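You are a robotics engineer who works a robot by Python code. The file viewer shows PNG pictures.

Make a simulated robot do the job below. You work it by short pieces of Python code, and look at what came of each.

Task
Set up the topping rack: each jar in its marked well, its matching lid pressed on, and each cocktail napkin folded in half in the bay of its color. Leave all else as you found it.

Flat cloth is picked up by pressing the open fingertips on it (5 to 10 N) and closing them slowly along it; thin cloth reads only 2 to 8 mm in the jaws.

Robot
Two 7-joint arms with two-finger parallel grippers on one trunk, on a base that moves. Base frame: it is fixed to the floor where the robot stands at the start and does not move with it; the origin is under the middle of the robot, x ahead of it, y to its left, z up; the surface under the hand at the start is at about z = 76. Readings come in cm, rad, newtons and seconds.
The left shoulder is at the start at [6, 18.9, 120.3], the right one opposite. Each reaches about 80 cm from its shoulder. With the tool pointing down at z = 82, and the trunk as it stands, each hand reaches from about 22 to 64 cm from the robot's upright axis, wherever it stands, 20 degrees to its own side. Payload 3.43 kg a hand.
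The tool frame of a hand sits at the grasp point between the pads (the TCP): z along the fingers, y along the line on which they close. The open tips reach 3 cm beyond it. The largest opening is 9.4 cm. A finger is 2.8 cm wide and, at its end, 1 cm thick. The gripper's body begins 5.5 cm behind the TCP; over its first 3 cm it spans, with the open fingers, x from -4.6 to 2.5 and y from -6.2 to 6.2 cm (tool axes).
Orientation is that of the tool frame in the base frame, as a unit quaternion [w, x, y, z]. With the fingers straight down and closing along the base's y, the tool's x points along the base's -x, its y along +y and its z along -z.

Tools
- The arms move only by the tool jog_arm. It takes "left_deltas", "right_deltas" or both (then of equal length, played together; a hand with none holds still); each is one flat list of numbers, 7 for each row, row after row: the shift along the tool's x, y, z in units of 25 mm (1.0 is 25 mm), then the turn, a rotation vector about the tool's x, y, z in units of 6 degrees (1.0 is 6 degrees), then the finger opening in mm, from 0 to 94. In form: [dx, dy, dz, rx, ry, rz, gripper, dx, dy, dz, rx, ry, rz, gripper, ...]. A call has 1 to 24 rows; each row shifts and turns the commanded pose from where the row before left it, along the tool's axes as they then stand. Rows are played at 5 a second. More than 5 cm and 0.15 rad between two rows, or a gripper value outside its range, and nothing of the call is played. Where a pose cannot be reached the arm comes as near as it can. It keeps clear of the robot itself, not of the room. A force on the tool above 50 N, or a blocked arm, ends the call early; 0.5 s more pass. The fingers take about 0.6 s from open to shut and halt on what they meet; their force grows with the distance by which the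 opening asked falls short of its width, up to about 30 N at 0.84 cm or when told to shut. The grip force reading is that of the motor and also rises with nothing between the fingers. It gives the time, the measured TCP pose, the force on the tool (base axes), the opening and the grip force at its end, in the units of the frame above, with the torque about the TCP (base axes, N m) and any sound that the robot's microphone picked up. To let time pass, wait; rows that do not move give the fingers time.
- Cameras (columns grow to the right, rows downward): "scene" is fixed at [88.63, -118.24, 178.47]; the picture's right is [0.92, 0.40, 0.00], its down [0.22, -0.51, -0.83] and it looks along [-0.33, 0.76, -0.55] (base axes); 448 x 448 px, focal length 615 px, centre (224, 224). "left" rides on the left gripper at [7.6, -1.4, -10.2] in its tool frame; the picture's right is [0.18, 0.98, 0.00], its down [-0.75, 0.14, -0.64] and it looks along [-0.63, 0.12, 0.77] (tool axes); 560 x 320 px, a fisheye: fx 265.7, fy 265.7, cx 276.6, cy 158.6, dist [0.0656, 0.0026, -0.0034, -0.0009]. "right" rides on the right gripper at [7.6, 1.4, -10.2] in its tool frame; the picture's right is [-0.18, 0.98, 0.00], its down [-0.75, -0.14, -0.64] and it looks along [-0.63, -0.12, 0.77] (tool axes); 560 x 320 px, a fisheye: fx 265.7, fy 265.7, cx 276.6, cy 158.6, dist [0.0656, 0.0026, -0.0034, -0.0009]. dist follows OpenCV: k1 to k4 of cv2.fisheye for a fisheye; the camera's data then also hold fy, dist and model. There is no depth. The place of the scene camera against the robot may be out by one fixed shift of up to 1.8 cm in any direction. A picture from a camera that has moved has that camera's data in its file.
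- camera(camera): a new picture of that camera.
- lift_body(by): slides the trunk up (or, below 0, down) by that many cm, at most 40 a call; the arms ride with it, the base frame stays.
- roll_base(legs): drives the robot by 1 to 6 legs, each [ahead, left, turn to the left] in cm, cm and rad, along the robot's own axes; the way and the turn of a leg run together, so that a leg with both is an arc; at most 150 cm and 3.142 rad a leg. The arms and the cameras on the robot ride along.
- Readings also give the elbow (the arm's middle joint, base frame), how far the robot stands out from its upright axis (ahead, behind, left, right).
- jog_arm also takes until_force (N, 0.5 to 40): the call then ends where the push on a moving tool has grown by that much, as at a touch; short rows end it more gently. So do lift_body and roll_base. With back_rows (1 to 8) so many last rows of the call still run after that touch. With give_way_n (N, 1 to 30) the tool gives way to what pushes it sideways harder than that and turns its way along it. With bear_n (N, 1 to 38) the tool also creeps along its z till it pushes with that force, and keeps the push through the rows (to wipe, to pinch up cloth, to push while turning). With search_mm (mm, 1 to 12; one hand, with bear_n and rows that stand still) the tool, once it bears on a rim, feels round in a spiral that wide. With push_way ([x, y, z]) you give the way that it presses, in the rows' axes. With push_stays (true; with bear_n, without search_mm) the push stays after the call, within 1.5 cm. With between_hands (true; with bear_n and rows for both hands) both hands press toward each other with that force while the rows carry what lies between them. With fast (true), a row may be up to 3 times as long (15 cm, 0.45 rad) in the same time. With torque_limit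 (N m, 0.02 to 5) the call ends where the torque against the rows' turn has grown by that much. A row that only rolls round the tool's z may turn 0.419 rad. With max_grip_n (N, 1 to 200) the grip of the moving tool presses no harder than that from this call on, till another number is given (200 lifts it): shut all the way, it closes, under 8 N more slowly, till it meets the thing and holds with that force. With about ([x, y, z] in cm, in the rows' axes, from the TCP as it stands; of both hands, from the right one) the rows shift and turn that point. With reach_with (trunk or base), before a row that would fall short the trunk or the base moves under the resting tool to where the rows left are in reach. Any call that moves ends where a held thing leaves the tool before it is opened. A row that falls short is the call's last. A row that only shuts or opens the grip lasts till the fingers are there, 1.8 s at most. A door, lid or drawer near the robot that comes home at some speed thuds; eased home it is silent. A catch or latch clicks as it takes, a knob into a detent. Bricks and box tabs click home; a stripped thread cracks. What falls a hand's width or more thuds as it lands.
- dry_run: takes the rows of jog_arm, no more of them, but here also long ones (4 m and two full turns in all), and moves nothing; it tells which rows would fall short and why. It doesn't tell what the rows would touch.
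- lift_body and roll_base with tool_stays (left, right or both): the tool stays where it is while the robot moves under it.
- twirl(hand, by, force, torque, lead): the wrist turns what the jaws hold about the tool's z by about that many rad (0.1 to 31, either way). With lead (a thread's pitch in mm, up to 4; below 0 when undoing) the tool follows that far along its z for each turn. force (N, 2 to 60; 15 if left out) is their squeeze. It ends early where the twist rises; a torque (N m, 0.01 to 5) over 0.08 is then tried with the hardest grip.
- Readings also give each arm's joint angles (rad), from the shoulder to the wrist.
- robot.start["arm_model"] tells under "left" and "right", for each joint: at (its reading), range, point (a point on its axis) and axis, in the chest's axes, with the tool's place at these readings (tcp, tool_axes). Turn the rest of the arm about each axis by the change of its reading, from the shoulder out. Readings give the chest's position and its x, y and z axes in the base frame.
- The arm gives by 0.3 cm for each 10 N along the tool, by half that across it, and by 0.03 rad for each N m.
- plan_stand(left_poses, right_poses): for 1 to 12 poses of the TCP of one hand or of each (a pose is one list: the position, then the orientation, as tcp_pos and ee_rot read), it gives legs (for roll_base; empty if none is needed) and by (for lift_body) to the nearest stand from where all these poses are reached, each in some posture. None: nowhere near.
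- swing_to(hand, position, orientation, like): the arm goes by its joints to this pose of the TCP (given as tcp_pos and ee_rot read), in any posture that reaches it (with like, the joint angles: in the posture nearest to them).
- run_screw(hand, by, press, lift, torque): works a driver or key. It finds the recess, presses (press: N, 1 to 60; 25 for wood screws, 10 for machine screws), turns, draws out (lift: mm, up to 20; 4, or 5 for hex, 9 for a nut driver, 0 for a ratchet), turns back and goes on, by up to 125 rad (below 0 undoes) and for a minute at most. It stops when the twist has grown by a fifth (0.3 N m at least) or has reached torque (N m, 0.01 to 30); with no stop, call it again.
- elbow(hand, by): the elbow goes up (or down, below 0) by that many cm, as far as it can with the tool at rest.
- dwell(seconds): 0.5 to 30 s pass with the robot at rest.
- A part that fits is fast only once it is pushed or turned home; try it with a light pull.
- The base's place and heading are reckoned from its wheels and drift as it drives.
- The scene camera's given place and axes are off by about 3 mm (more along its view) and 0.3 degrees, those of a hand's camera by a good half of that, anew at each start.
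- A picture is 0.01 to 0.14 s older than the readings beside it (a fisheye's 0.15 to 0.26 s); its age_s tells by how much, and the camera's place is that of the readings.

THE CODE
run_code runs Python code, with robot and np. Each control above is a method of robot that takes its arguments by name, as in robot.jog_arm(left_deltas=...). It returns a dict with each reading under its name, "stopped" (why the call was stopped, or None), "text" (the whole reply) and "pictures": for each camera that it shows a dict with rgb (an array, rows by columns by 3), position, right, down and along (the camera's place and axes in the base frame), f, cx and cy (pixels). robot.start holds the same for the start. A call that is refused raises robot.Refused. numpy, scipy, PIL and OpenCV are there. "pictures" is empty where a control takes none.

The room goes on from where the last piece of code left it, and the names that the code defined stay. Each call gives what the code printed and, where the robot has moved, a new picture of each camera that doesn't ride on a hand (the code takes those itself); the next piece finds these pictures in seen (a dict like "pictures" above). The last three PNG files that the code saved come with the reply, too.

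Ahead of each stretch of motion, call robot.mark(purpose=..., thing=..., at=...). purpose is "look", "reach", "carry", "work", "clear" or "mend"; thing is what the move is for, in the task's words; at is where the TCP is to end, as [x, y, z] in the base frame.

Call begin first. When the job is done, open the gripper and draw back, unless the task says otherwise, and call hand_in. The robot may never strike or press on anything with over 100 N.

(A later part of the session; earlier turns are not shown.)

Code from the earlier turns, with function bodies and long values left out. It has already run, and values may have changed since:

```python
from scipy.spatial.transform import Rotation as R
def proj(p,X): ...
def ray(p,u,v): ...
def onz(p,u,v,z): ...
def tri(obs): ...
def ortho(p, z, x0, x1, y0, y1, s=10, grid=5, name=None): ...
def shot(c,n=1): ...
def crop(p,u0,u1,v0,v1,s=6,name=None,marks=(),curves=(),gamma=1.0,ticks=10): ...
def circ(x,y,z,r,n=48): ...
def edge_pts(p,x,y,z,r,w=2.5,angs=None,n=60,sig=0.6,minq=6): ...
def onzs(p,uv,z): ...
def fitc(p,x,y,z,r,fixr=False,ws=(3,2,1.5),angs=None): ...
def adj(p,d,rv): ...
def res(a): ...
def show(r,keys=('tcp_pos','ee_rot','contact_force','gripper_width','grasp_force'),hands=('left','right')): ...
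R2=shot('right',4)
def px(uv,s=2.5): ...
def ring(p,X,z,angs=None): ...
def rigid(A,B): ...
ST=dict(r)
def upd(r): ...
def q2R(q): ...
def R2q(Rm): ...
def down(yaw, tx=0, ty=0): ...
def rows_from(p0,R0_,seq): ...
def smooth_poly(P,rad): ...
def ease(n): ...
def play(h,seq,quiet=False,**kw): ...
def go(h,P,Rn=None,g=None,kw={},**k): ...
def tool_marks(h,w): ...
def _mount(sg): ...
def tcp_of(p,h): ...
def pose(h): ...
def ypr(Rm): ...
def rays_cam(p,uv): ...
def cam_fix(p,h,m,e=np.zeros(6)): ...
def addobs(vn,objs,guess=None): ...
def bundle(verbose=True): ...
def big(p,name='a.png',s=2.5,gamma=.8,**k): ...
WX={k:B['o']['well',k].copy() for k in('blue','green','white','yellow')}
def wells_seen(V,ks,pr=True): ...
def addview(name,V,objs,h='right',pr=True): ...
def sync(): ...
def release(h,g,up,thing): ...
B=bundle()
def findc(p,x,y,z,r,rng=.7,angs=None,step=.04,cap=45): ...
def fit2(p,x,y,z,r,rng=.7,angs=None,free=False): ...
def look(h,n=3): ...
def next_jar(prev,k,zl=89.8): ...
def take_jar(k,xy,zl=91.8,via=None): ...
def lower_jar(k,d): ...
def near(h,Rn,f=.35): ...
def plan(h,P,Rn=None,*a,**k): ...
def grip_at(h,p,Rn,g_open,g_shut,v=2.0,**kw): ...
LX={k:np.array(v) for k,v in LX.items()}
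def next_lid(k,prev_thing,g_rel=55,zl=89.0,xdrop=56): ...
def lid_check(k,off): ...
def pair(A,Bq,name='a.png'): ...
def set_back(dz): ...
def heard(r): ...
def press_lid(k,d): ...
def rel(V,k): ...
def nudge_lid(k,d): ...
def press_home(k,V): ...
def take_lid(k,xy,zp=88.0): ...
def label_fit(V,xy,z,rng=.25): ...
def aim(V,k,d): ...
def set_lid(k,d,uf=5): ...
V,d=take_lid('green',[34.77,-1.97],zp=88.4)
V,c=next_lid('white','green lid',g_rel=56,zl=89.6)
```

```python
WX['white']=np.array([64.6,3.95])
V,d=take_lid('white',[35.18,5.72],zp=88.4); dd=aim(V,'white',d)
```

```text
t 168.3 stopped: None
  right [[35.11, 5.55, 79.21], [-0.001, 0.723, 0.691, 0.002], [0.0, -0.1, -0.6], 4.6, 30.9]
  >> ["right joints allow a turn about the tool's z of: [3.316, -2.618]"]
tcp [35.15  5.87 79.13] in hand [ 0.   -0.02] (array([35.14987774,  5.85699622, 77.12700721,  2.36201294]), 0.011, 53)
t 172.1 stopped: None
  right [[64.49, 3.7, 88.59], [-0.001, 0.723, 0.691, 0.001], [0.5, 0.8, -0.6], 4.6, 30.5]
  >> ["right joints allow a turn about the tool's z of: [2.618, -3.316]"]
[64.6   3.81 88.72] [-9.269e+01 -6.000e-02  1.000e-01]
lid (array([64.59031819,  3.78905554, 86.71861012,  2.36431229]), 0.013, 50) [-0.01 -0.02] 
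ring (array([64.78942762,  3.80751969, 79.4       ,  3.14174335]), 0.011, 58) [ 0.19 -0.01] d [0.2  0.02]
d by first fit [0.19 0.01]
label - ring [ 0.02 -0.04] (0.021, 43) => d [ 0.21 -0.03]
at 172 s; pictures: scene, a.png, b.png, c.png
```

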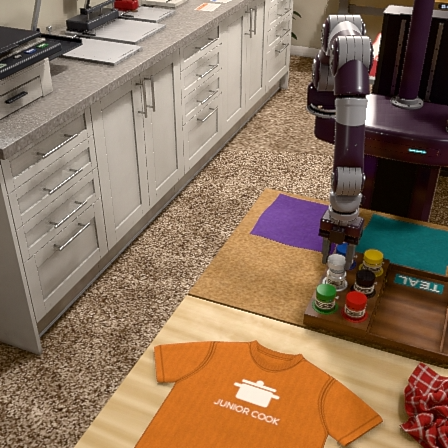

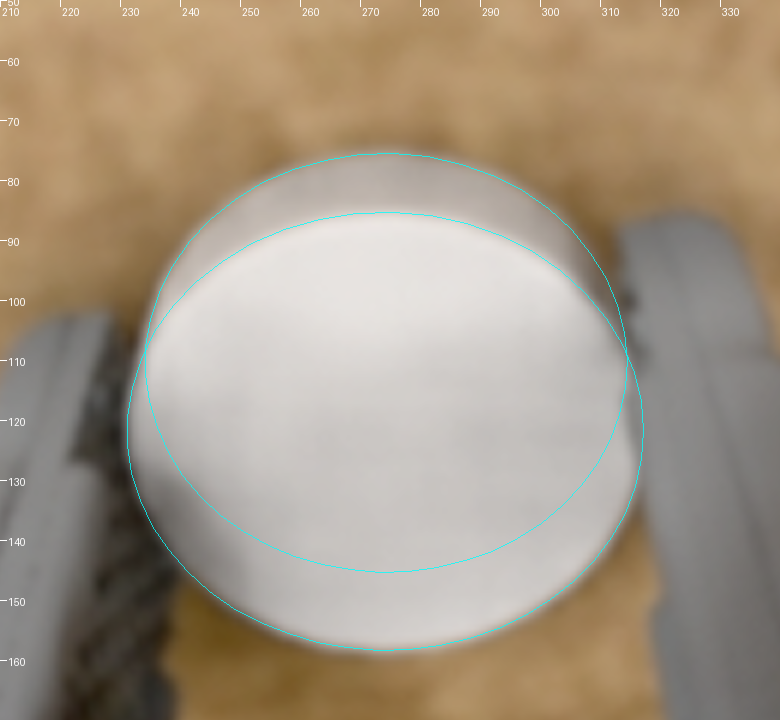

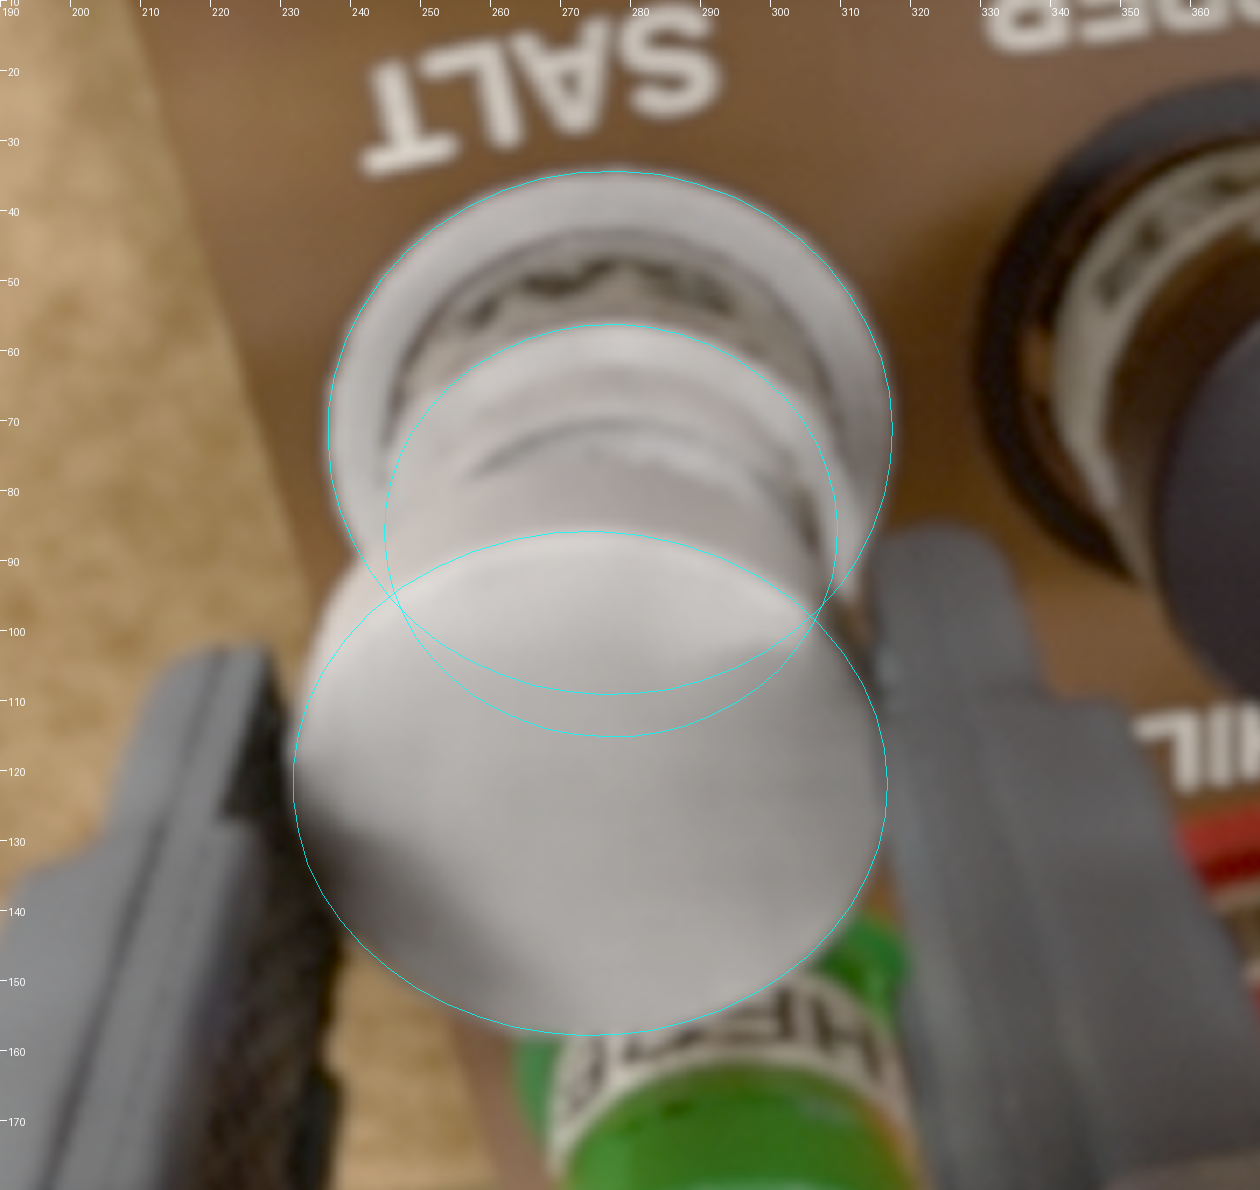

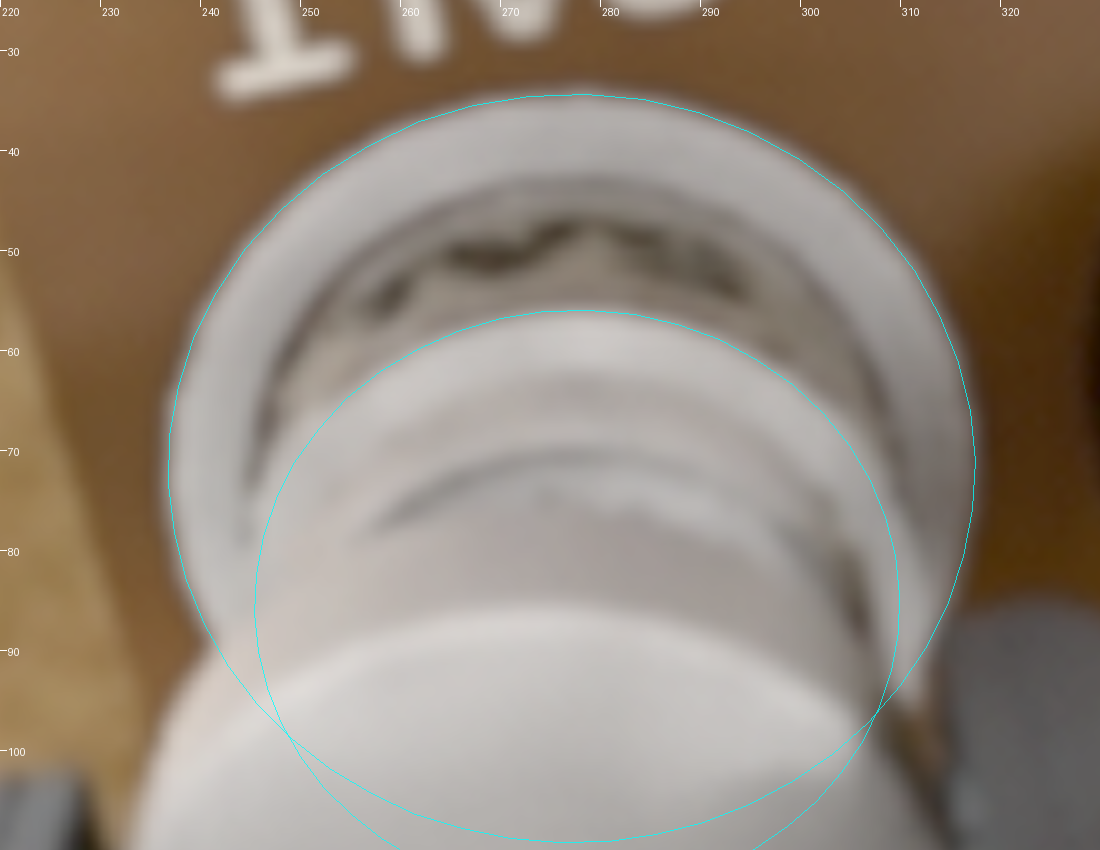

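```python
V=set_lid('white',np.array([0.16,0.09])); dz=press_home('white',V)
```

```text
t 174.6 stopped: stopped in row 10 (right hand): the force on the tool changed by as much as was asked; the commanded pose now lies on the row's line, as far along as the tool got
  right [[64.75, 3.71, 86.24], [-0.002, 0.723, 0.691, 0.001], [-0.1, 0.7, -0.1], 4.6, 29.8]
  >> ["right joints allow a turn about the tool's z of: [2.618, -3.316]", "stopped in row 10 (right hand): the force on the tool changed by as much as was asked; the commanded pose now lies on the row's line, as far along as the tool got"]
[64.8   3.75 86.39] [-9.272e+01 -7.000e-02  1.500e-01]
t 175.9 stopped: None
  right [[64.7, 3.64, 85.92], [-0.5, 3.9, 22.3]]
['heard: snap']
t 177.3 stopped: None
  right [[64.68, 3.52, 86.62], [0.03, -0.02, -1.24]]
[]
rise [ 0.13 -0.2   0.79]
at 177 s; pictures: scene, a.png
```

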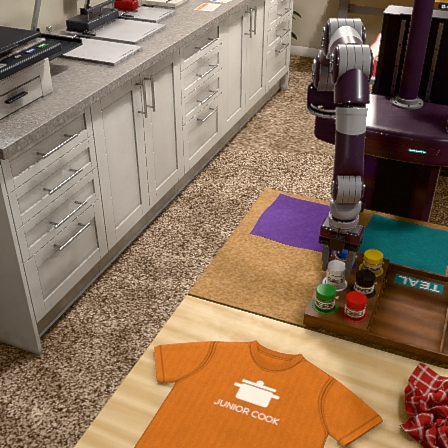

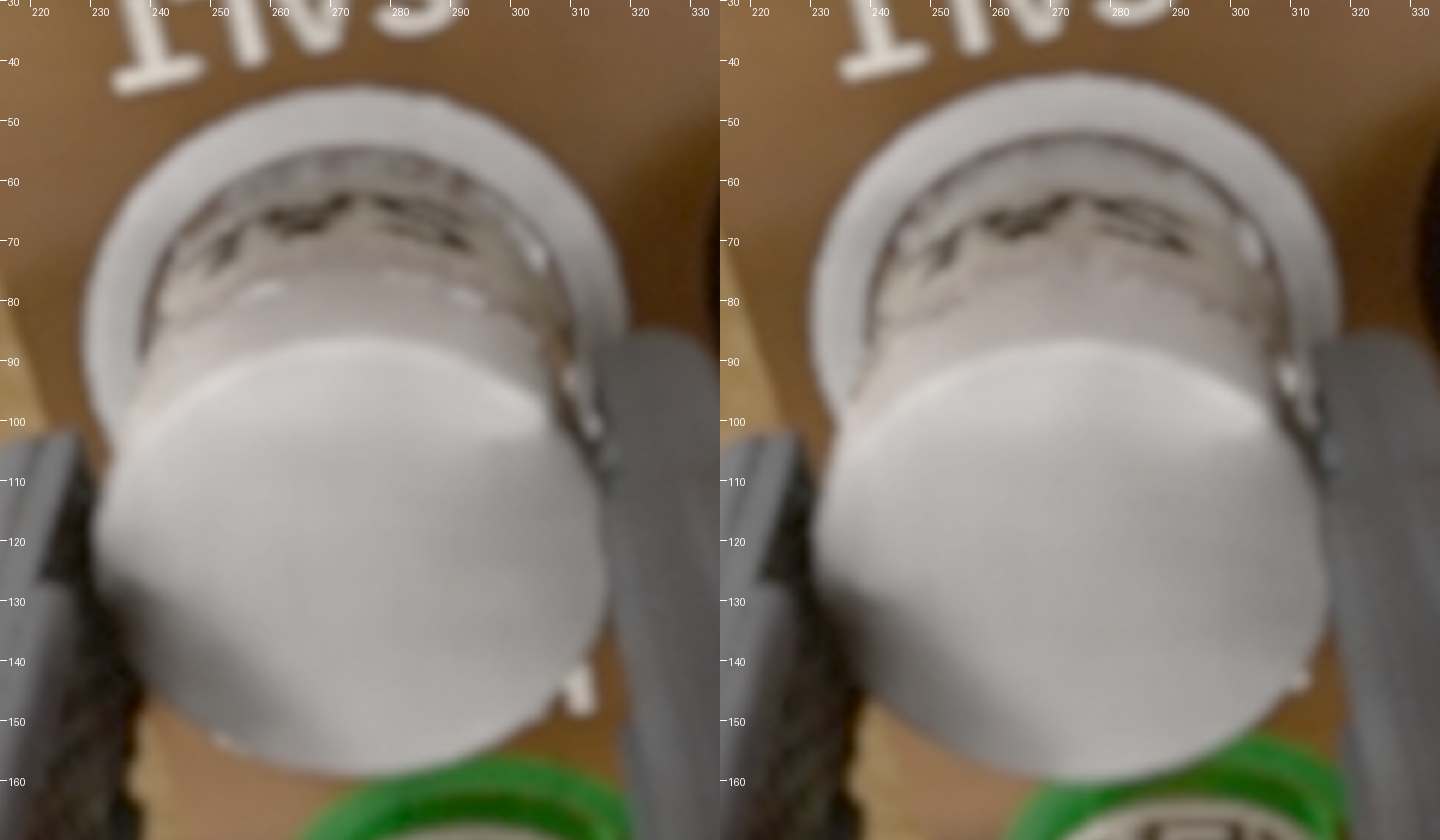

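```python
set_back(0.72); release('right',56,4.5,'white lid')
Lb=look('left',4); print(Lb['tcp'])
ortho(Lb,77.1,70,130,-20,25,20,name='a.png',grid=5)
ortho(Lb,79.0,70,130,-20,25,20,name='b.png',grid=5)
q=cam_fix(R2,'right',B['m']['right']); ortho(q,77.1,70,130,-20,25,20,name='c.png',grid=5)
```

```text
t 178.2 stopped: None
  right [[64.81, 3.71, 86.07], [0.0, -0.6, -1.1]]
[97.21803566 10.2991523  97.407301  ]
at 179 s; pictures: scene, a.png, b.png, c.png
```

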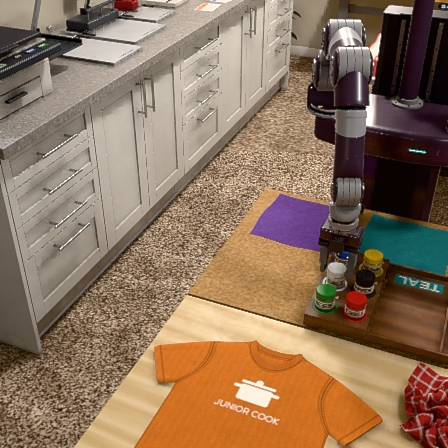

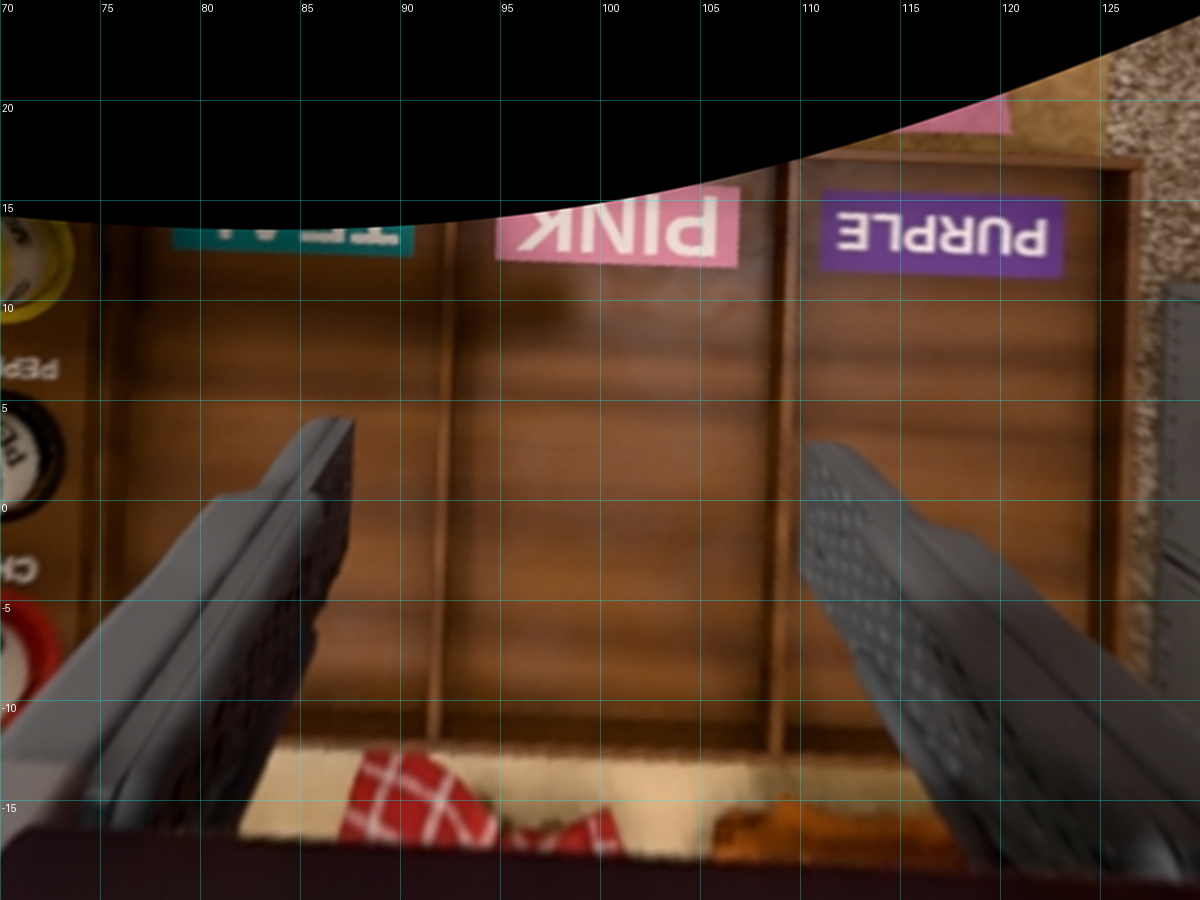

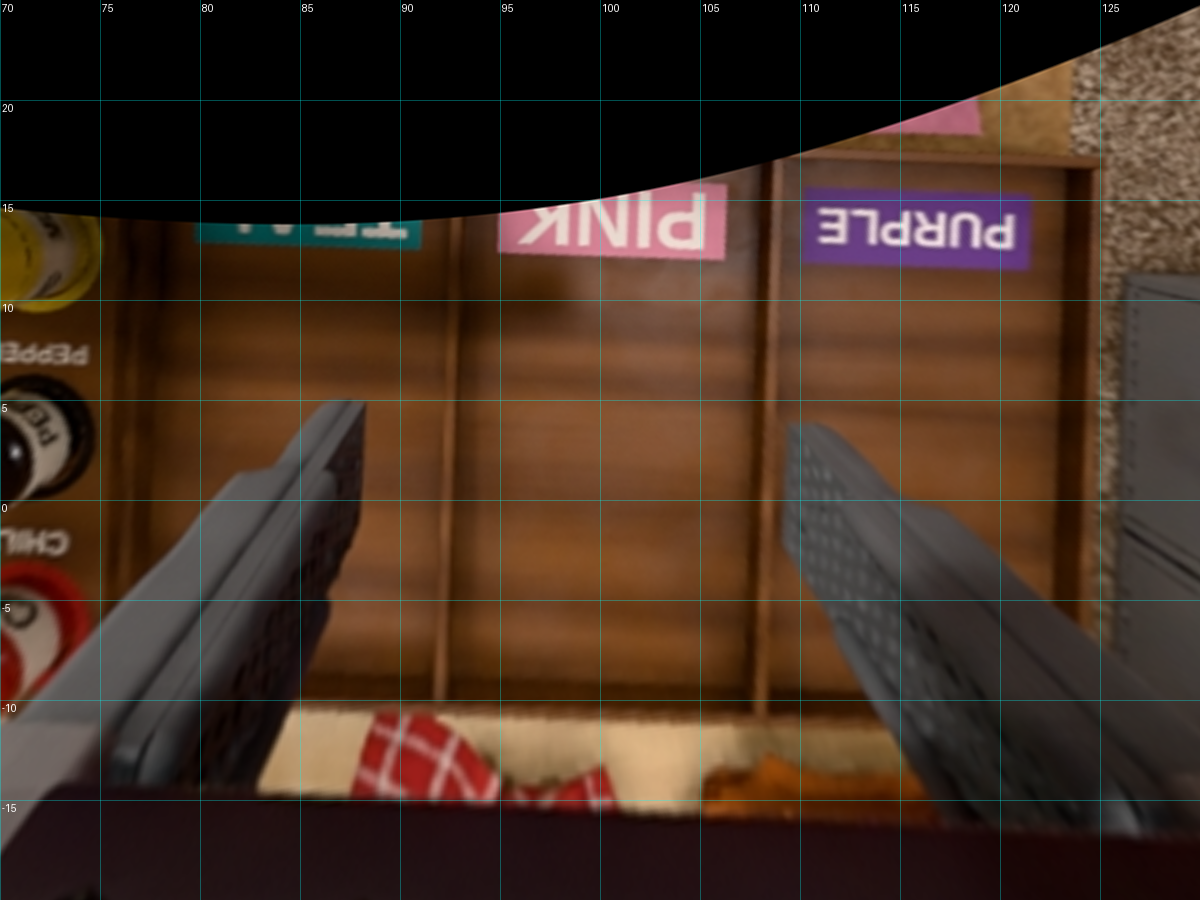

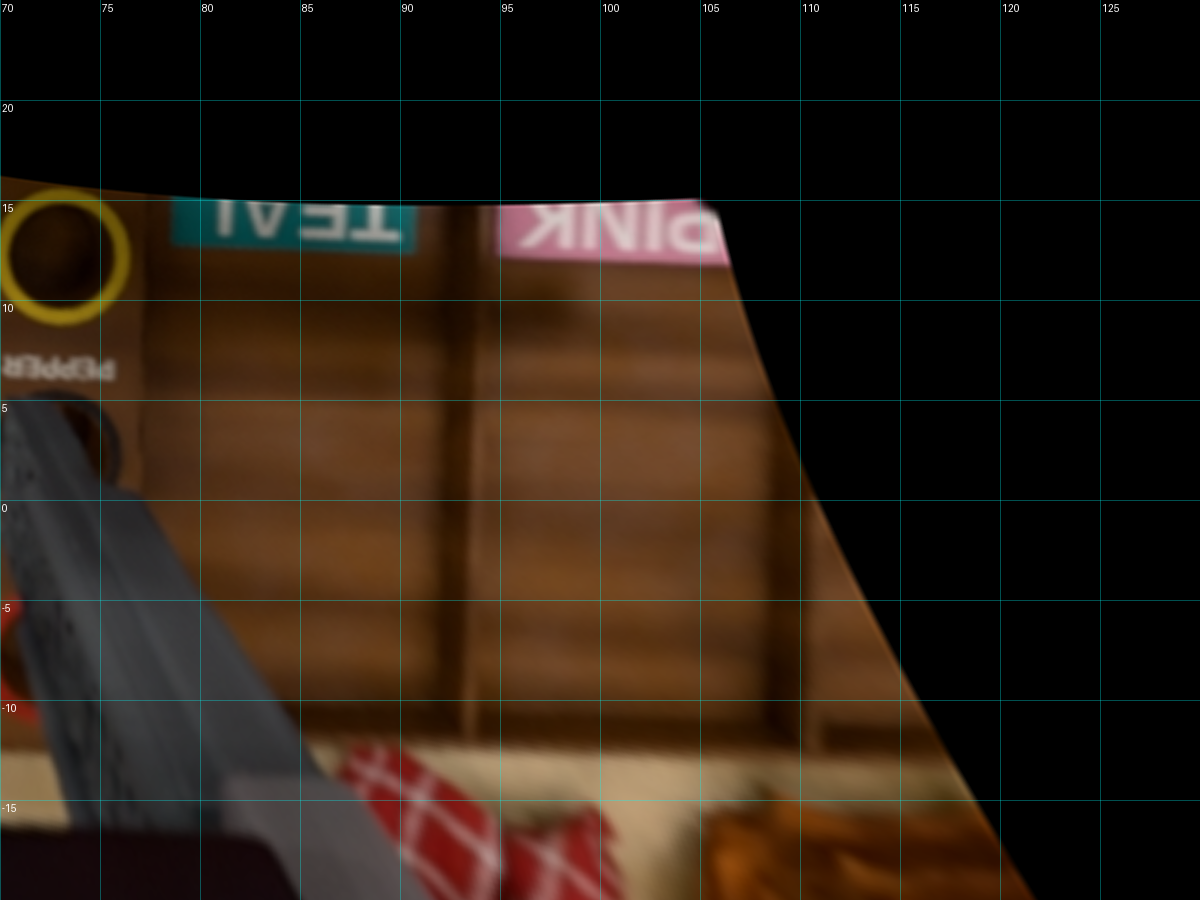

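```python
def base_now():
    b=ST['robot x, y, heading']; return np.array(b,float)
def to_cur(stand,p,Rm):
    # pose p seen from 'stand' (x,y,heading deg,trunk dz) -> same pose relative to the robot as it stands now
    b=base_now(); Rz=R.from_euler('z',b[2]-np.radians(stand[2]))
    q=Rz.apply(np.array(p,float)-[stand[0],stand[1],0])+[b[0],b[1],-stand[3]]
    return q,Rz*Rm
def dry(stand,poses):
    rows={}
    for h in('left','right'):
        rows[h+'_deltas']=rows_from(*pose(h),[(*to_cur(stand,*a[h]),20) for a in poses])
    return robot.dry_run(**rows)['text']
TY=-92.0; EX=np.array([np.cos(np.radians(TY+90)),np.sin(np.radians(TY+90)),0]); EY=np.array([-EX[1],EX[0],0])
def pairpose(c,ztip,lean,far,half=10.2):
    # c: middle between the fingertips; lean>0: hands lean toward +x
    Rm=R.from_rotvec(np.radians(lean)*EY)*down(TY); near_='left' if far=='right' else 'right'
    t=np.array([c[0],c[1],ztip])-Rm.apply([0,0,3.0])
    return {far:(t-half*EY,Rm),near_:(t+half*EY,Rm)}
def lay_poses(cb,sg,far,lean=28):
    cb=np.r_[cb,0]; out=[]
    for dx,z,l in [(-6.5,93,0),(-6.5,87.5,0),(-2,86,10),(2,83,20),(4.2,78,lean),(6,85,lean)]:
        out.append(pairpose(cb+sg*dx*EX,z,sg*l,far))
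    return out
BAY=dict(teal=(84.5,3.8),pink=(100.5,3.25),purple=(116.7,2.7))
for k,sg,far,stands in [('teal',1,'left',[(82,48,-92,0),(82,48,-92,-8),(78,48,-92,0)]),('teal',1,'right',[(91,47,-92,0),(91,47,-92,-8)]),('pink',-1,'left',[(91,47,-92,0),(87,47,-92,0)]),('purple',-1,'left',[(91,47,-92,0),(91,47,-92,-8)])]:
    for s in stands:
        P_=lay_poses(BAY[k],sg,far)
        print(k,far,s,'\n   ',dry(s,P_).replace('\n',' | ')[:700])
```

```text
teal left (82, 48, -92, 0) 
    right hand would fall short: row 6 (row 6: joint 3, 6 at its end (1 is at the shoulder); short by 1.3 cm and 0.017 rad; no clear posture reaches the last pose from here; it does with the base 10.0 cm ahead and 0.0 to the left; it does with the tool turned by [0.157, -0.192, -0.087] rad about the base axes; with reach_with the robot looks for a place from which the rows are in reach)
teal left (82, 48, -92, -8) 
    left hand would fall short: row 1 (row 1: joint 6 at its end (1 is at the shoulder); short by 1.6 cm and 0.0 rad; another posture of the arm reaches the last pose; with reach_with the robot looks for a place from which the rows are in reach) | right hand would fall short: row 5, 6 (row 5: the arm would meet the other arm; short by 1.2 cm and 0.035 rad; no clear posture reaches the last pose from here; it does with the base 7.1 cm ahead and 7.1 to the left; it does with the tool turned by [-0.017, -0.262, 0.0] rad about the base axes; with reach_with the robot looks for a place from which the rows are in reach)
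teal left (78, 48, -92, 0) 
    right hand would fall short: row 5, 6 (row 5: joint 6 at its end (1 is at the shoulder); short by 1.5 cm and 0.035 rad; no clear posture reaches the last pose from here; it does with the base 7.1 cm ahead and 7.1 to the left; it does with the tool turned by [-0.035, -0.524, 0.0] rad about the base axes; with reach_with the robot looks for a place from which the rows are in reach)
teal right (91, 47, -92, 0) 
    right hand would fall short: row 5, 6 (row 5: joint 6 at its end (1 is at the shoulder); short by 5.4 cm and 0.14 rad; another posture of the arm reaches the last pose; with reach_with the robot looks for a place from which the rows are in reach)
teal right (91, 47, -92, -8) 
    right hand would fall short: row 4, 5, 6 (row 4: joint 6 at its end (1 is at the shoulder); short by 1.5 cm and 0.052 rad; another posture of the arm reaches the last pose; with reach_with the robot looks for a place from which the rows are in reach)
pink left (91, 47, -92, 0) 
    left hand would fall short: row 5, 6 (row 5: joint 6 at its end (1 is at the shoulder); short by 1.6 cm and 0.035 rad; the last pose is in reach with the trunk moved by -25.0 cm; with reach_with the robot looks for a place from which the rows are in reach)
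pink left (87, 47, -92, 0) 
    left hand would fall short: row 6 (row 6: joint 3, 6 at its end (1 is at the shoulder); short by 1.3 cm and 0.017 rad; another posture of the arm reaches the last pose; with reach_with the robot looks for a place from which the rows are in reach)
purple left (91, 47, -92, 0) 
    right hand would fall short: row 1, 2, 3 (row 1: joint 6 at its end (1 is at the shoulder); short by 5.5 cm and 0.0 rad; another posture of the arm reaches the last pose; with reach_with the robot looks for a place from which the rows are in reach)
purple left (91, 47, -92, -8) 
    left hand would fall short: row 5 (row 5: the arm would meet the other arm; short by 3.2 cm and 0.07 rad; another posture of the arm reaches the last pose; with reach_with the robot looks for a place from which the rows are in reach) | right hand would fall short: row 1, 2 (row 1: joint 6 at its end (1 is at the shoulder); short by 9.0 cm and 0.0 rad; another posture of the arm reaches the last pose; with reach_with the robot looks for a place from which the rows are in reach)
at 179 s; pictures: scene
```

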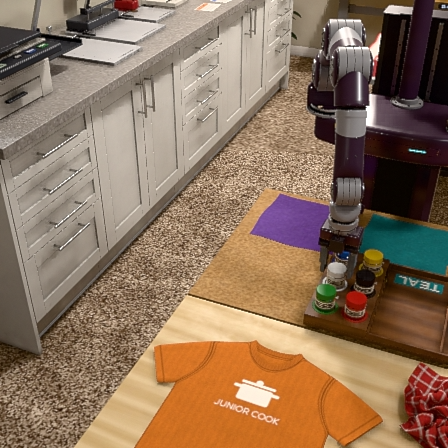

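```python
AM={h:{k:np.array(v,float) for k,v in robot.start['arm_model'][h].items()} for h in('left','right')}
def rod(a,t):
    K=np.array([[0,-a[2],a[1]],[a[2],0,-a[0]],[-a[1],a[0],0]]); return np.eye(3)+np.sin(t)*K+(1-np.cos(t))*K@K
for h in AM:
    AM[h]['axis']/=np.linalg.norm(AM[h]['axis'],axis=1)[:,None]; AM[h]['R0']=R.from_matrix(AM[h]['tool_axes'].T).as_matrix()
def fk(h,q):
    m=AM[h]; Rm=np.eye(3); t=np.zeros(3); pts=[]; ax=[]
    for i in range(7):
        pts.append(Rm@m['point'][i]+t); ax.append(Rm@m['axis'][i])
        Ri=rod(m['axis'][i],q[i]-m['at'][i]); t=t+Rm@(m['point'][i]-Ri@m['point'][i]); Rm=Rm@Ri
    return Rm@m['tcp']+t,Rm@m['R0'],np.array(pts),np.array(ax)
def ik(h,p,Rm,q0,it=40):
    m=AM[h]; lo,hi=m['range'].T; q=np.array(q0,float)
    for _ in range(it):
        t,Rt,pts,ax=fk(h,q); e=np.r_[(p-t)/30,R.from_matrix(Rm@Rt.T).as_rotvec()]
        J=np.r_[np.cross(ax,t-pts).T/30,ax.T]; Ji=J.T@np.linalg.inv(J@J.T+1e-3*np.eye(6))
        g=(1/np.maximum(q-lo,.05)**2-1/np.maximum(hi-q,.05)**2)*.01
        dq=Ji@e+(np.eye(7)-np.linalg.pinv(J)@J)@np.clip(g,-.1,.1); n=np.abs(dq).max()
        q=np.clip(q+dq*min(1,.3/n),lo,hi)
        if n<2e-3: break
    t,Rt,pts,ax=fk(h,q); err=np.linalg.norm(p-t)+30*np.linalg.norm(R.from_matrix(Rm@Rt.T).as_rotvec())
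    return q,err,np.minimum(q-lo,hi-q),(t,Rt,pts)
def spheres(t,Rt,pts):
    out=[]
    for a,b,r_ in[(pts[1],pts[2],5.5),(pts[2],pts[3],5.2),(pts[3],pts[5],4.6),(pts[5],t-Rt[:,2]*9,4.3)]:
        out+=[np.r_[a+(b-a)*f,r_] for f in np.linspace(0,1,6)]
    out+=[np.r_[t+Rt@np.array(v),r_] for v,r_ in[((-1,3.5,-7),3.8),((-1,-3.5,-7),3.8),((7.8,0,-10.5),2.8)]]
    return np.array(out)
def to_chest(stand,p,Rm):
    Rz=R.from_euler('z',-stand[2],degrees=True); return Rz.apply(np.array(p)-[stand[0],stand[1],120.3+stand[3]]),(Rz*Rm).as_matrix()
def evalstand(stand,poses,verbose=False):
    q={h:AM[h]['at'].copy() for h in AM}; mm=9; cl=99; er=0; rch=0
    for a in poses:
        sp={}
        for h in AM:
            q[h],e,mg,f=ik(h,*to_chest(stand,*a[h]),q[h]); er=max(er,e); mm=min(mm,mg.min()); sp[h]=spheres(*f); rch=max(rch,np.linalg.norm(f[2][5]-f[2][1]))
            if verbose: print(h,q[h].round(2),round(e,2),'margin',mg.min().round(2),'j',mg.argmin()+1)
        A,Bq=sp['left'],sp['right']; c=(np.linalg.norm(A[:,None,:3]-Bq[None,:,:3],axis=-1)-A[:,None,3]-Bq[None,:,3]).min(); cl=min(cl,c)
        if verbose: print('   clear',c.round(1))
    return round(er,2),round(mm,2),round(cl,1),round(rch,1)
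import itertools,time
def search(poses,xs,ys,hs,zs,top=6):
    out=[]
    for s in itertools.product(xs,ys,hs,zs):
        e,m,c,rc=evalstand(s,poses); out.append((min(m/.25,c/4,(59.5-rc)/3.5)-e*2,s,e,m,c,rc))
    out.sort(key=lambda a:-a[0])
    for o in out[:top]: print('  ',round(o[0],2),o[1:])
t0=time.time()
def lay3(cb,sg,far,lean):
    cb=np.r_[cb,0]; return [pairpose(cb+sg*dx*EX,z,sg*l,far) for dx,z,l in [(-6.5,92,0),(4.2,78,lean)]]
for k,sg,far,xs in [('teal',1,'left',[78,82,86,90]),('teal',1,'right',[82,86,90]),('pink',-1,'left',[84,88,92]),('pink',1,'left',[88,92]),('purple',-1,'left',[88,92])]:
    print(k,sg,far); search(lay3(BAY[k],sg,far,22),xs,[43,46],[-92],[-4,2,8],3)
print(time.time()-t0)
```

```text
teal 1 left
   0.48 ((78, 43, -92, 2), np.float64(0.0), np.float64(0.16), np.float64(1.9), np.float64(51.2))
   0.4 ((78, 43, -92, -4), np.float64(0.0), np.float64(0.13), np.float64(1.6), np.float64(48.8))
   0.4 ((78, 46, -92, 2), np.float64(0.0), np.float64(0.1), np.float64(2.6), np.float64(52.7))
teal 1 right
   -0.58 ((90, 43, -92, -4), np.float64(0.29), np.float64(0.0), np.float64(2.6), np.float64(54.4))
   -1.1 ((90, 43, -92, 2), np.float64(0.55), np.float64(0.0), np.float64(2.0), np.float64(56.5))
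   -9.66 ((86, 43, -92, 8), np.float64(4.83), np.float64(0.0), np.float64(1.0), np.float64(58.8))
pink -1 left
   0.5 ((84, 46, -92, 8), np.float64(0.0), np.float64(0.18), np.float64(2.0), np.float64(56.3))
   0.38 ((84, 43, -92, 8), np.float64(0.0), np.float64(0.29), np.float64(1.5), np.float64(53.9))
   0.38 ((92, 43, -92, -4), np.float64(0.0), np.float64(0.13), np.float64(1.5), np.float64(51.7))
pink 1 left
   0.32 ((92, 43, -92, 2), np.float64(0.0), np.float64(0.08), np.float64(2.4), np.float64(53.0))
   0.24 ((92, 43, -92, -4), np.float64(0.0), np.float64(0.06), np.float64(1.9), np.float64(50.7))
   0.2 ((92, 43, -92, 8), np.float64(0.0), np.float64(0.05), np.float64(1.4), np.float64(55.8))
purple -1 left
   -4.56 ((92, 43, -92, 8), np.float64(2.28), np.float64(0.0), np.float64(3.2), np.float64(58.0))
   -7.28 ((92, 43, -92, 2), np.float64(3.64), np.float64(0.0), np.float64(1.3), np.float64(57.0))
   -14.76 ((88, 43, -92, 8), np.float64(7.38), np.float64(0.0), np.float64(3.4), np.float64(59.1))
1.753284215927124
at 179 s; pictures: none, as the robot has not moved
```

```python
def lay4(cb,sg,far,l0,l1):
    cb=np.r_[cb,0]; return [pairpose(cb+sg*dx*EX,z,sg*l,far) for dx,z,l in [(-6.5,91,l0),(4.2,78,l1)]]
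def room(s):
    a=np.radians(s[2]-TY); hw=27.3*np.cos(a)+24*abs(np.sin(a))-9*abs(np.sin(2*a))*.4
    return s[0]-hw>37.5 and s[0]+hw<119.8 and s[1]>45.5-10*np.cos(a)+13*abs(np.sin(a))+3
def search(poses,xs,ys,hs,zs,top=3):
    out=[]
    for s in itertools.product(xs,ys,hs,zs):
        if not room(s): continue
        e,m,c,rc=evalstand(s,poses); out.append((min(m/.25,c/4,(59.5-rc)/3.5)-e*2,s,float(e),float(m),float(c),float(rc)))
    out.sort(key=lambda a:-a[0])
    for o in out[:top]: print('  ',round(o[0],2),o[1:])
t0=time.time()
for k,sg,far,l0,l1,xs in [('teal',1,'left',10,20,[66,70,74,78,82,86]),('teal',1,'right',10,20,[78,82,86,90]),('pink',-1,'left',15,22,[80,84,88,91]),('purple',-1,'left',22,22,[84,88,91])]:
    print(k,sg,far); search(lay4(BAY[k],sg,far,l0,l1),xs,[42,45,48],[-112,-102,-92,-82,-72],[0,6,12],4)
print(time.time()-t0)
for k,sg in(('purple',-1),('pink',-1),('teal',1)):
    P_=lay4(BAY[k],sg,'left',22,22)
    print(k,robot.plan_stand(**{h+'_poses':[[*map(float,a[h][0]),*R2q(a[h][1])] for a in P_] for h in AM})['text'])
```

```text
teal 1 left
   0.88 ((82, 45, -102, 6), 0.0, 0.22, 3.5, 52.8)
   0.88 ((86, 45, -112, 6), 0.0, 0.25, 3.5, 52.3)
   0.88 ((86, 48, -102, 6), 0.0, 0.27, 3.5, 52.7)
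   0.84 ((86, 45, -112, 12), 0.0, 0.21, 4.6, 55.6)
teal 1 right
   0.64 ((86, 45, -72, 0), 0.0, 0.16, 4.6, 52.4)
   0.6 ((86, 45, -72, 6), 0.0, 0.15, 4.5, 55.0)
   0.48 ((86, 42, -82, 0), 0.0, 0.12, 4.2, 53.3)
   0.4 ((86, 42, -82, 6), 0.0, 0.1, 3.9, 55.9)
pink -1 left
   0.91 ((80, 48, -102, 12), 0.0, 0.28, 3.7, 56.3)
   0.8 ((88, 48, -112, 12), 0.0, 0.28, 3.2, 55.5)
   0.75 ((88, 45, -102, 12), 0.0, 0.25, 3.0, 56.0)
   0.75 ((88, 48, -102, 6), 0.0, 0.19, 3.0, 55.2)
purple -1 left
   0.8 ((91, 45, -92, 12), 0.0, 0.3, 3.2, 56.3)
   0.8 ((88, 45, -92, 12), 0.0, 0.33, 4.1, 56.7)
   0.75 ((88, 42, -92, 12), 0.0, 0.43, 3.0, 55.3)
   0.72 ((88, 48, -92, 6), 0.0, 0.27, 2.9, 56.4)
12.326067924499512
purple legs: [[0.0, 22.5, 0.0], [0.0, 0.0, -0.262]]
by: 0.0
pink legs: [[0.0, 15.0, 0.0], [0.0, 0.0, -0.262]]
by: -10.0
teal legs: [[0.0, 22.5, 0.0], [0.0, 0.0, -0.262]]
by: 0.0
at 179 s; pictures: scene
```

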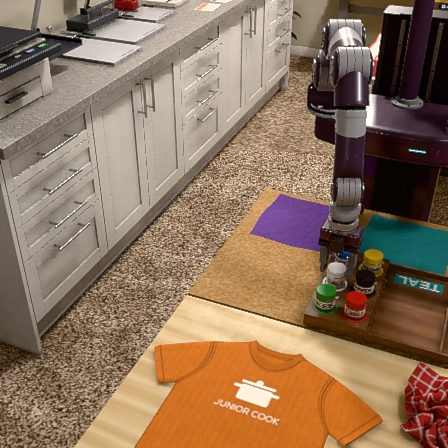

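```python
NAP=dict(teal=(79.3,32.5),pink=(109.2,31.5),purple=(48.9,33.6))
_room=room
def room(s):
    a=np.radians(s[2]-TY); hf=24*np.cos(a)+27.3*abs(np.sin(a))-9*abs(np.sin(2*a))*.4
    return _room(s) or s[1]-hf>48.5
for k,xs in(('teal',[78,82,86,89]),('pink',[86,89,95,100,105]),('purple',[55,60,68,72])):
    P_=[pairpose(NAP[k],z,0,'left') for z in(76,92)]
    print(k); search(P_,xs,[62,66,70,74,78],[-112,-102,-92],[9],5)
def lay_poses(cb,sg,l0,l1):
    cb=np.r_[cb,0]; out=[]
    for dx,z,f in [(-6.5,92,0),(-6.5,87.5,0),(-2,86,.4),(2,83,.7),(4.2,78,1),(6,85,1)]:
        out.append(pairpose(cb+sg*dx*EX,z,sg*(l0+(l1-l0)*f),'left'))
    return out
for k,sg,l0,l1,s in [('teal',1,10,20,(86,47,-102,9)),('pink',-1,15,22,(85,46,-102,9)),('purple',-1,22,22,(89,45,-94,9))]:
    P_=lay_poses(BAY[k],sg,l0,l1); print(k,evalstand(s,P_),dry(s,P_).replace('\n',' | ')[:600])
```

```text
teal
   1.18 ((78, 78, -112, 9), 0.0, 0.46, 4.7, 54.4)
   1.11 ((82, 78, -112, 9), 0.0, 0.42, 4.7, 55.6)
   1.0 ((78, 74, -112, 9), 0.0, 0.59, 4.0, 51.3)
   0.9 ((86, 74, -112, 9), 0.0, 0.48, 3.6, 54.1)
   0.88 ((82, 74, -112, 9), 0.0, 0.54, 3.5, 52.6)
pink
   0.75 ((100, 78, -102, 9), 0.0, 0.39, 3.0, 56.4)
   0.69 ((95, 78, -102, 9), 0.0, 0.34, 3.0, 57.1)
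   0.63 ((105, 78, -102, 9), 0.0, 0.33, 2.7, 57.3)
   0.45 ((89, 74, -92, 9), 0.0, 0.37, 1.8, 56.6)
   0.38 ((89, 70, -92, 9), 0.0, 0.45, 1.5, 54.8)
purple
   1.05 ((72, 62, -112, 9), 0.0, 0.43, 4.2, 55.4)
   0.6 ((72, 66, -112, 9), 0.0, 0.32, 5.2, 57.4)
   0.54 ((68, 66, -102, 9), 0.0, 0.3, 2.8, 57.6)
   0.37 ((72, 62, -102, 9), 0.0, 0.26, 3.9, 58.2)
   0.2 ((68, 62, -102, 9), 0.0, 0.43, 0.8, 55.4)
teal (np.float64(0.0), np.float64(0.24), np.float64(2.8), np.float64(53.4)) every row is in reach
pink (np.float64(0.0), np.float64(0.29), np.float64(2.6), np.float64(54.2)) every row is in reach
purple (np.float64(0.0), np.float64(0.37), np.float64(3.1), np.float64(56.5)) every row is in reach
at 179 s; pictures: scene
```

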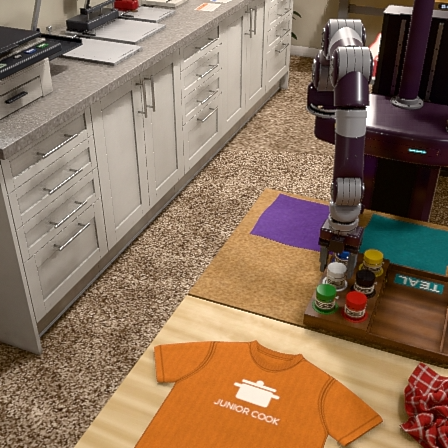

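```python
for k,s in(('teal',(81,73,-103,9)),('pink',(89,73,-98,9)),('purple',(70,64,-106,9))):
    P_=[pairpose(NAP[k],z,0,'left') for z in(88,76,92)]; print(k,evalstand(s,P_),dry(s,P_).replace('\n',' | ')[:500])
def leg_to(a,b):
    # a,b: (x,y,heading rad); one arc
    th=b[2]-a[2]; d=R.from_euler('z',-a[2]).apply([b[0]-a[0],b[1]-a[1],0])[:2]
    if abs(th)<1e-4: return [float(d[0]),float(d[1]),0.]
    M=np.array([[np.sin(th),-(1-np.cos(th))],[1-np.cos(th),np.sin(th)]])/th
    v=np.linalg.solve(M,d); return [float(v[0]),float(v[1]),float(th)]
def drive(*stands,**kw):
    a=base_now(); legs=[]
    for s in stands:
        b=np.array([s[0],s[1],np.radians(s[2])]); legs.append(leg_to(a,b)); a=b
    r=upd(robot.roll_base(legs=legs,**kw)); show(r); b=base_now(); print('base',b[:2],np.degrees(b[2]).round(1),heard(r)); return r
p,_=pose('right'); robot.mark(purpose='clear',thing='white lid',at=[p[0],p[1],p[2]+9])
r=upd(robot.lift_body(by=9)); show(r); print(r['chest position'])
Vr=look('right'); big(Vr,'a.png')
robot.mark(purpose='reach',thing='teal napkin',at=[79.6,42.7,79])
r=drive((81,73,-103))
Vl=look('left'); Vr=look('right')
ortho(Vr,76.1,40,130,5,55,14,name='b.png'); ortho(Vl,76.1,40,130,5,55,14,name='c.png')
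```

```text
teal (np.float64(0.0), np.float64(0.48), np.float64(1.5), np.float64(54.0)) every row is in reach
pink (np.float64(0.0), np.float64(0.32), np.float64(1.8), np.float64(57.4)) right hand would fall short: row 2, 3 (row 2: the arm would meet the robot's body; short by 4.2 cm and 0.0 rad; the last pose is in reach with the trunk moved by 10.0 cm; with reach_with the robot looks for a place from which the rows are in reach)
purple (np.float64(0.0), np.float64(0.37), np.float64(3.3), np.float64(56.7)) every row is in reach
t 180.6 stopped: None
  left [[97.27, 10.1, 106.37], [-0.002, 0.725, 0.689, 0.001], [1.0, 0.1, 0.7], 9.39, 0.0]
  right [[64.58, 3.57, 95.03], [-0.003, 0.724, 0.69, -0.001], [-1.0, 0.9, 0.6], 5.59, 0.2]
[70.79, 46.94, 128.95]
t 183.2 stopped: None
  left [[99.63, 31.73, 106.26], [-0.001, 0.785, 0.62, 0.0], [-0.1, -0.7, 0.6], 9.39, 0.2]
  right [[66.53, 31.26, 95.12], [-0.002, 0.784, 0.621, 0.0], [0.0, -0.5, 1.1], 5.59, 0.1]
base [80.32 72.85] -103.7 []
at 183 s; pictures: scene, a.png, b.png, c.png
```

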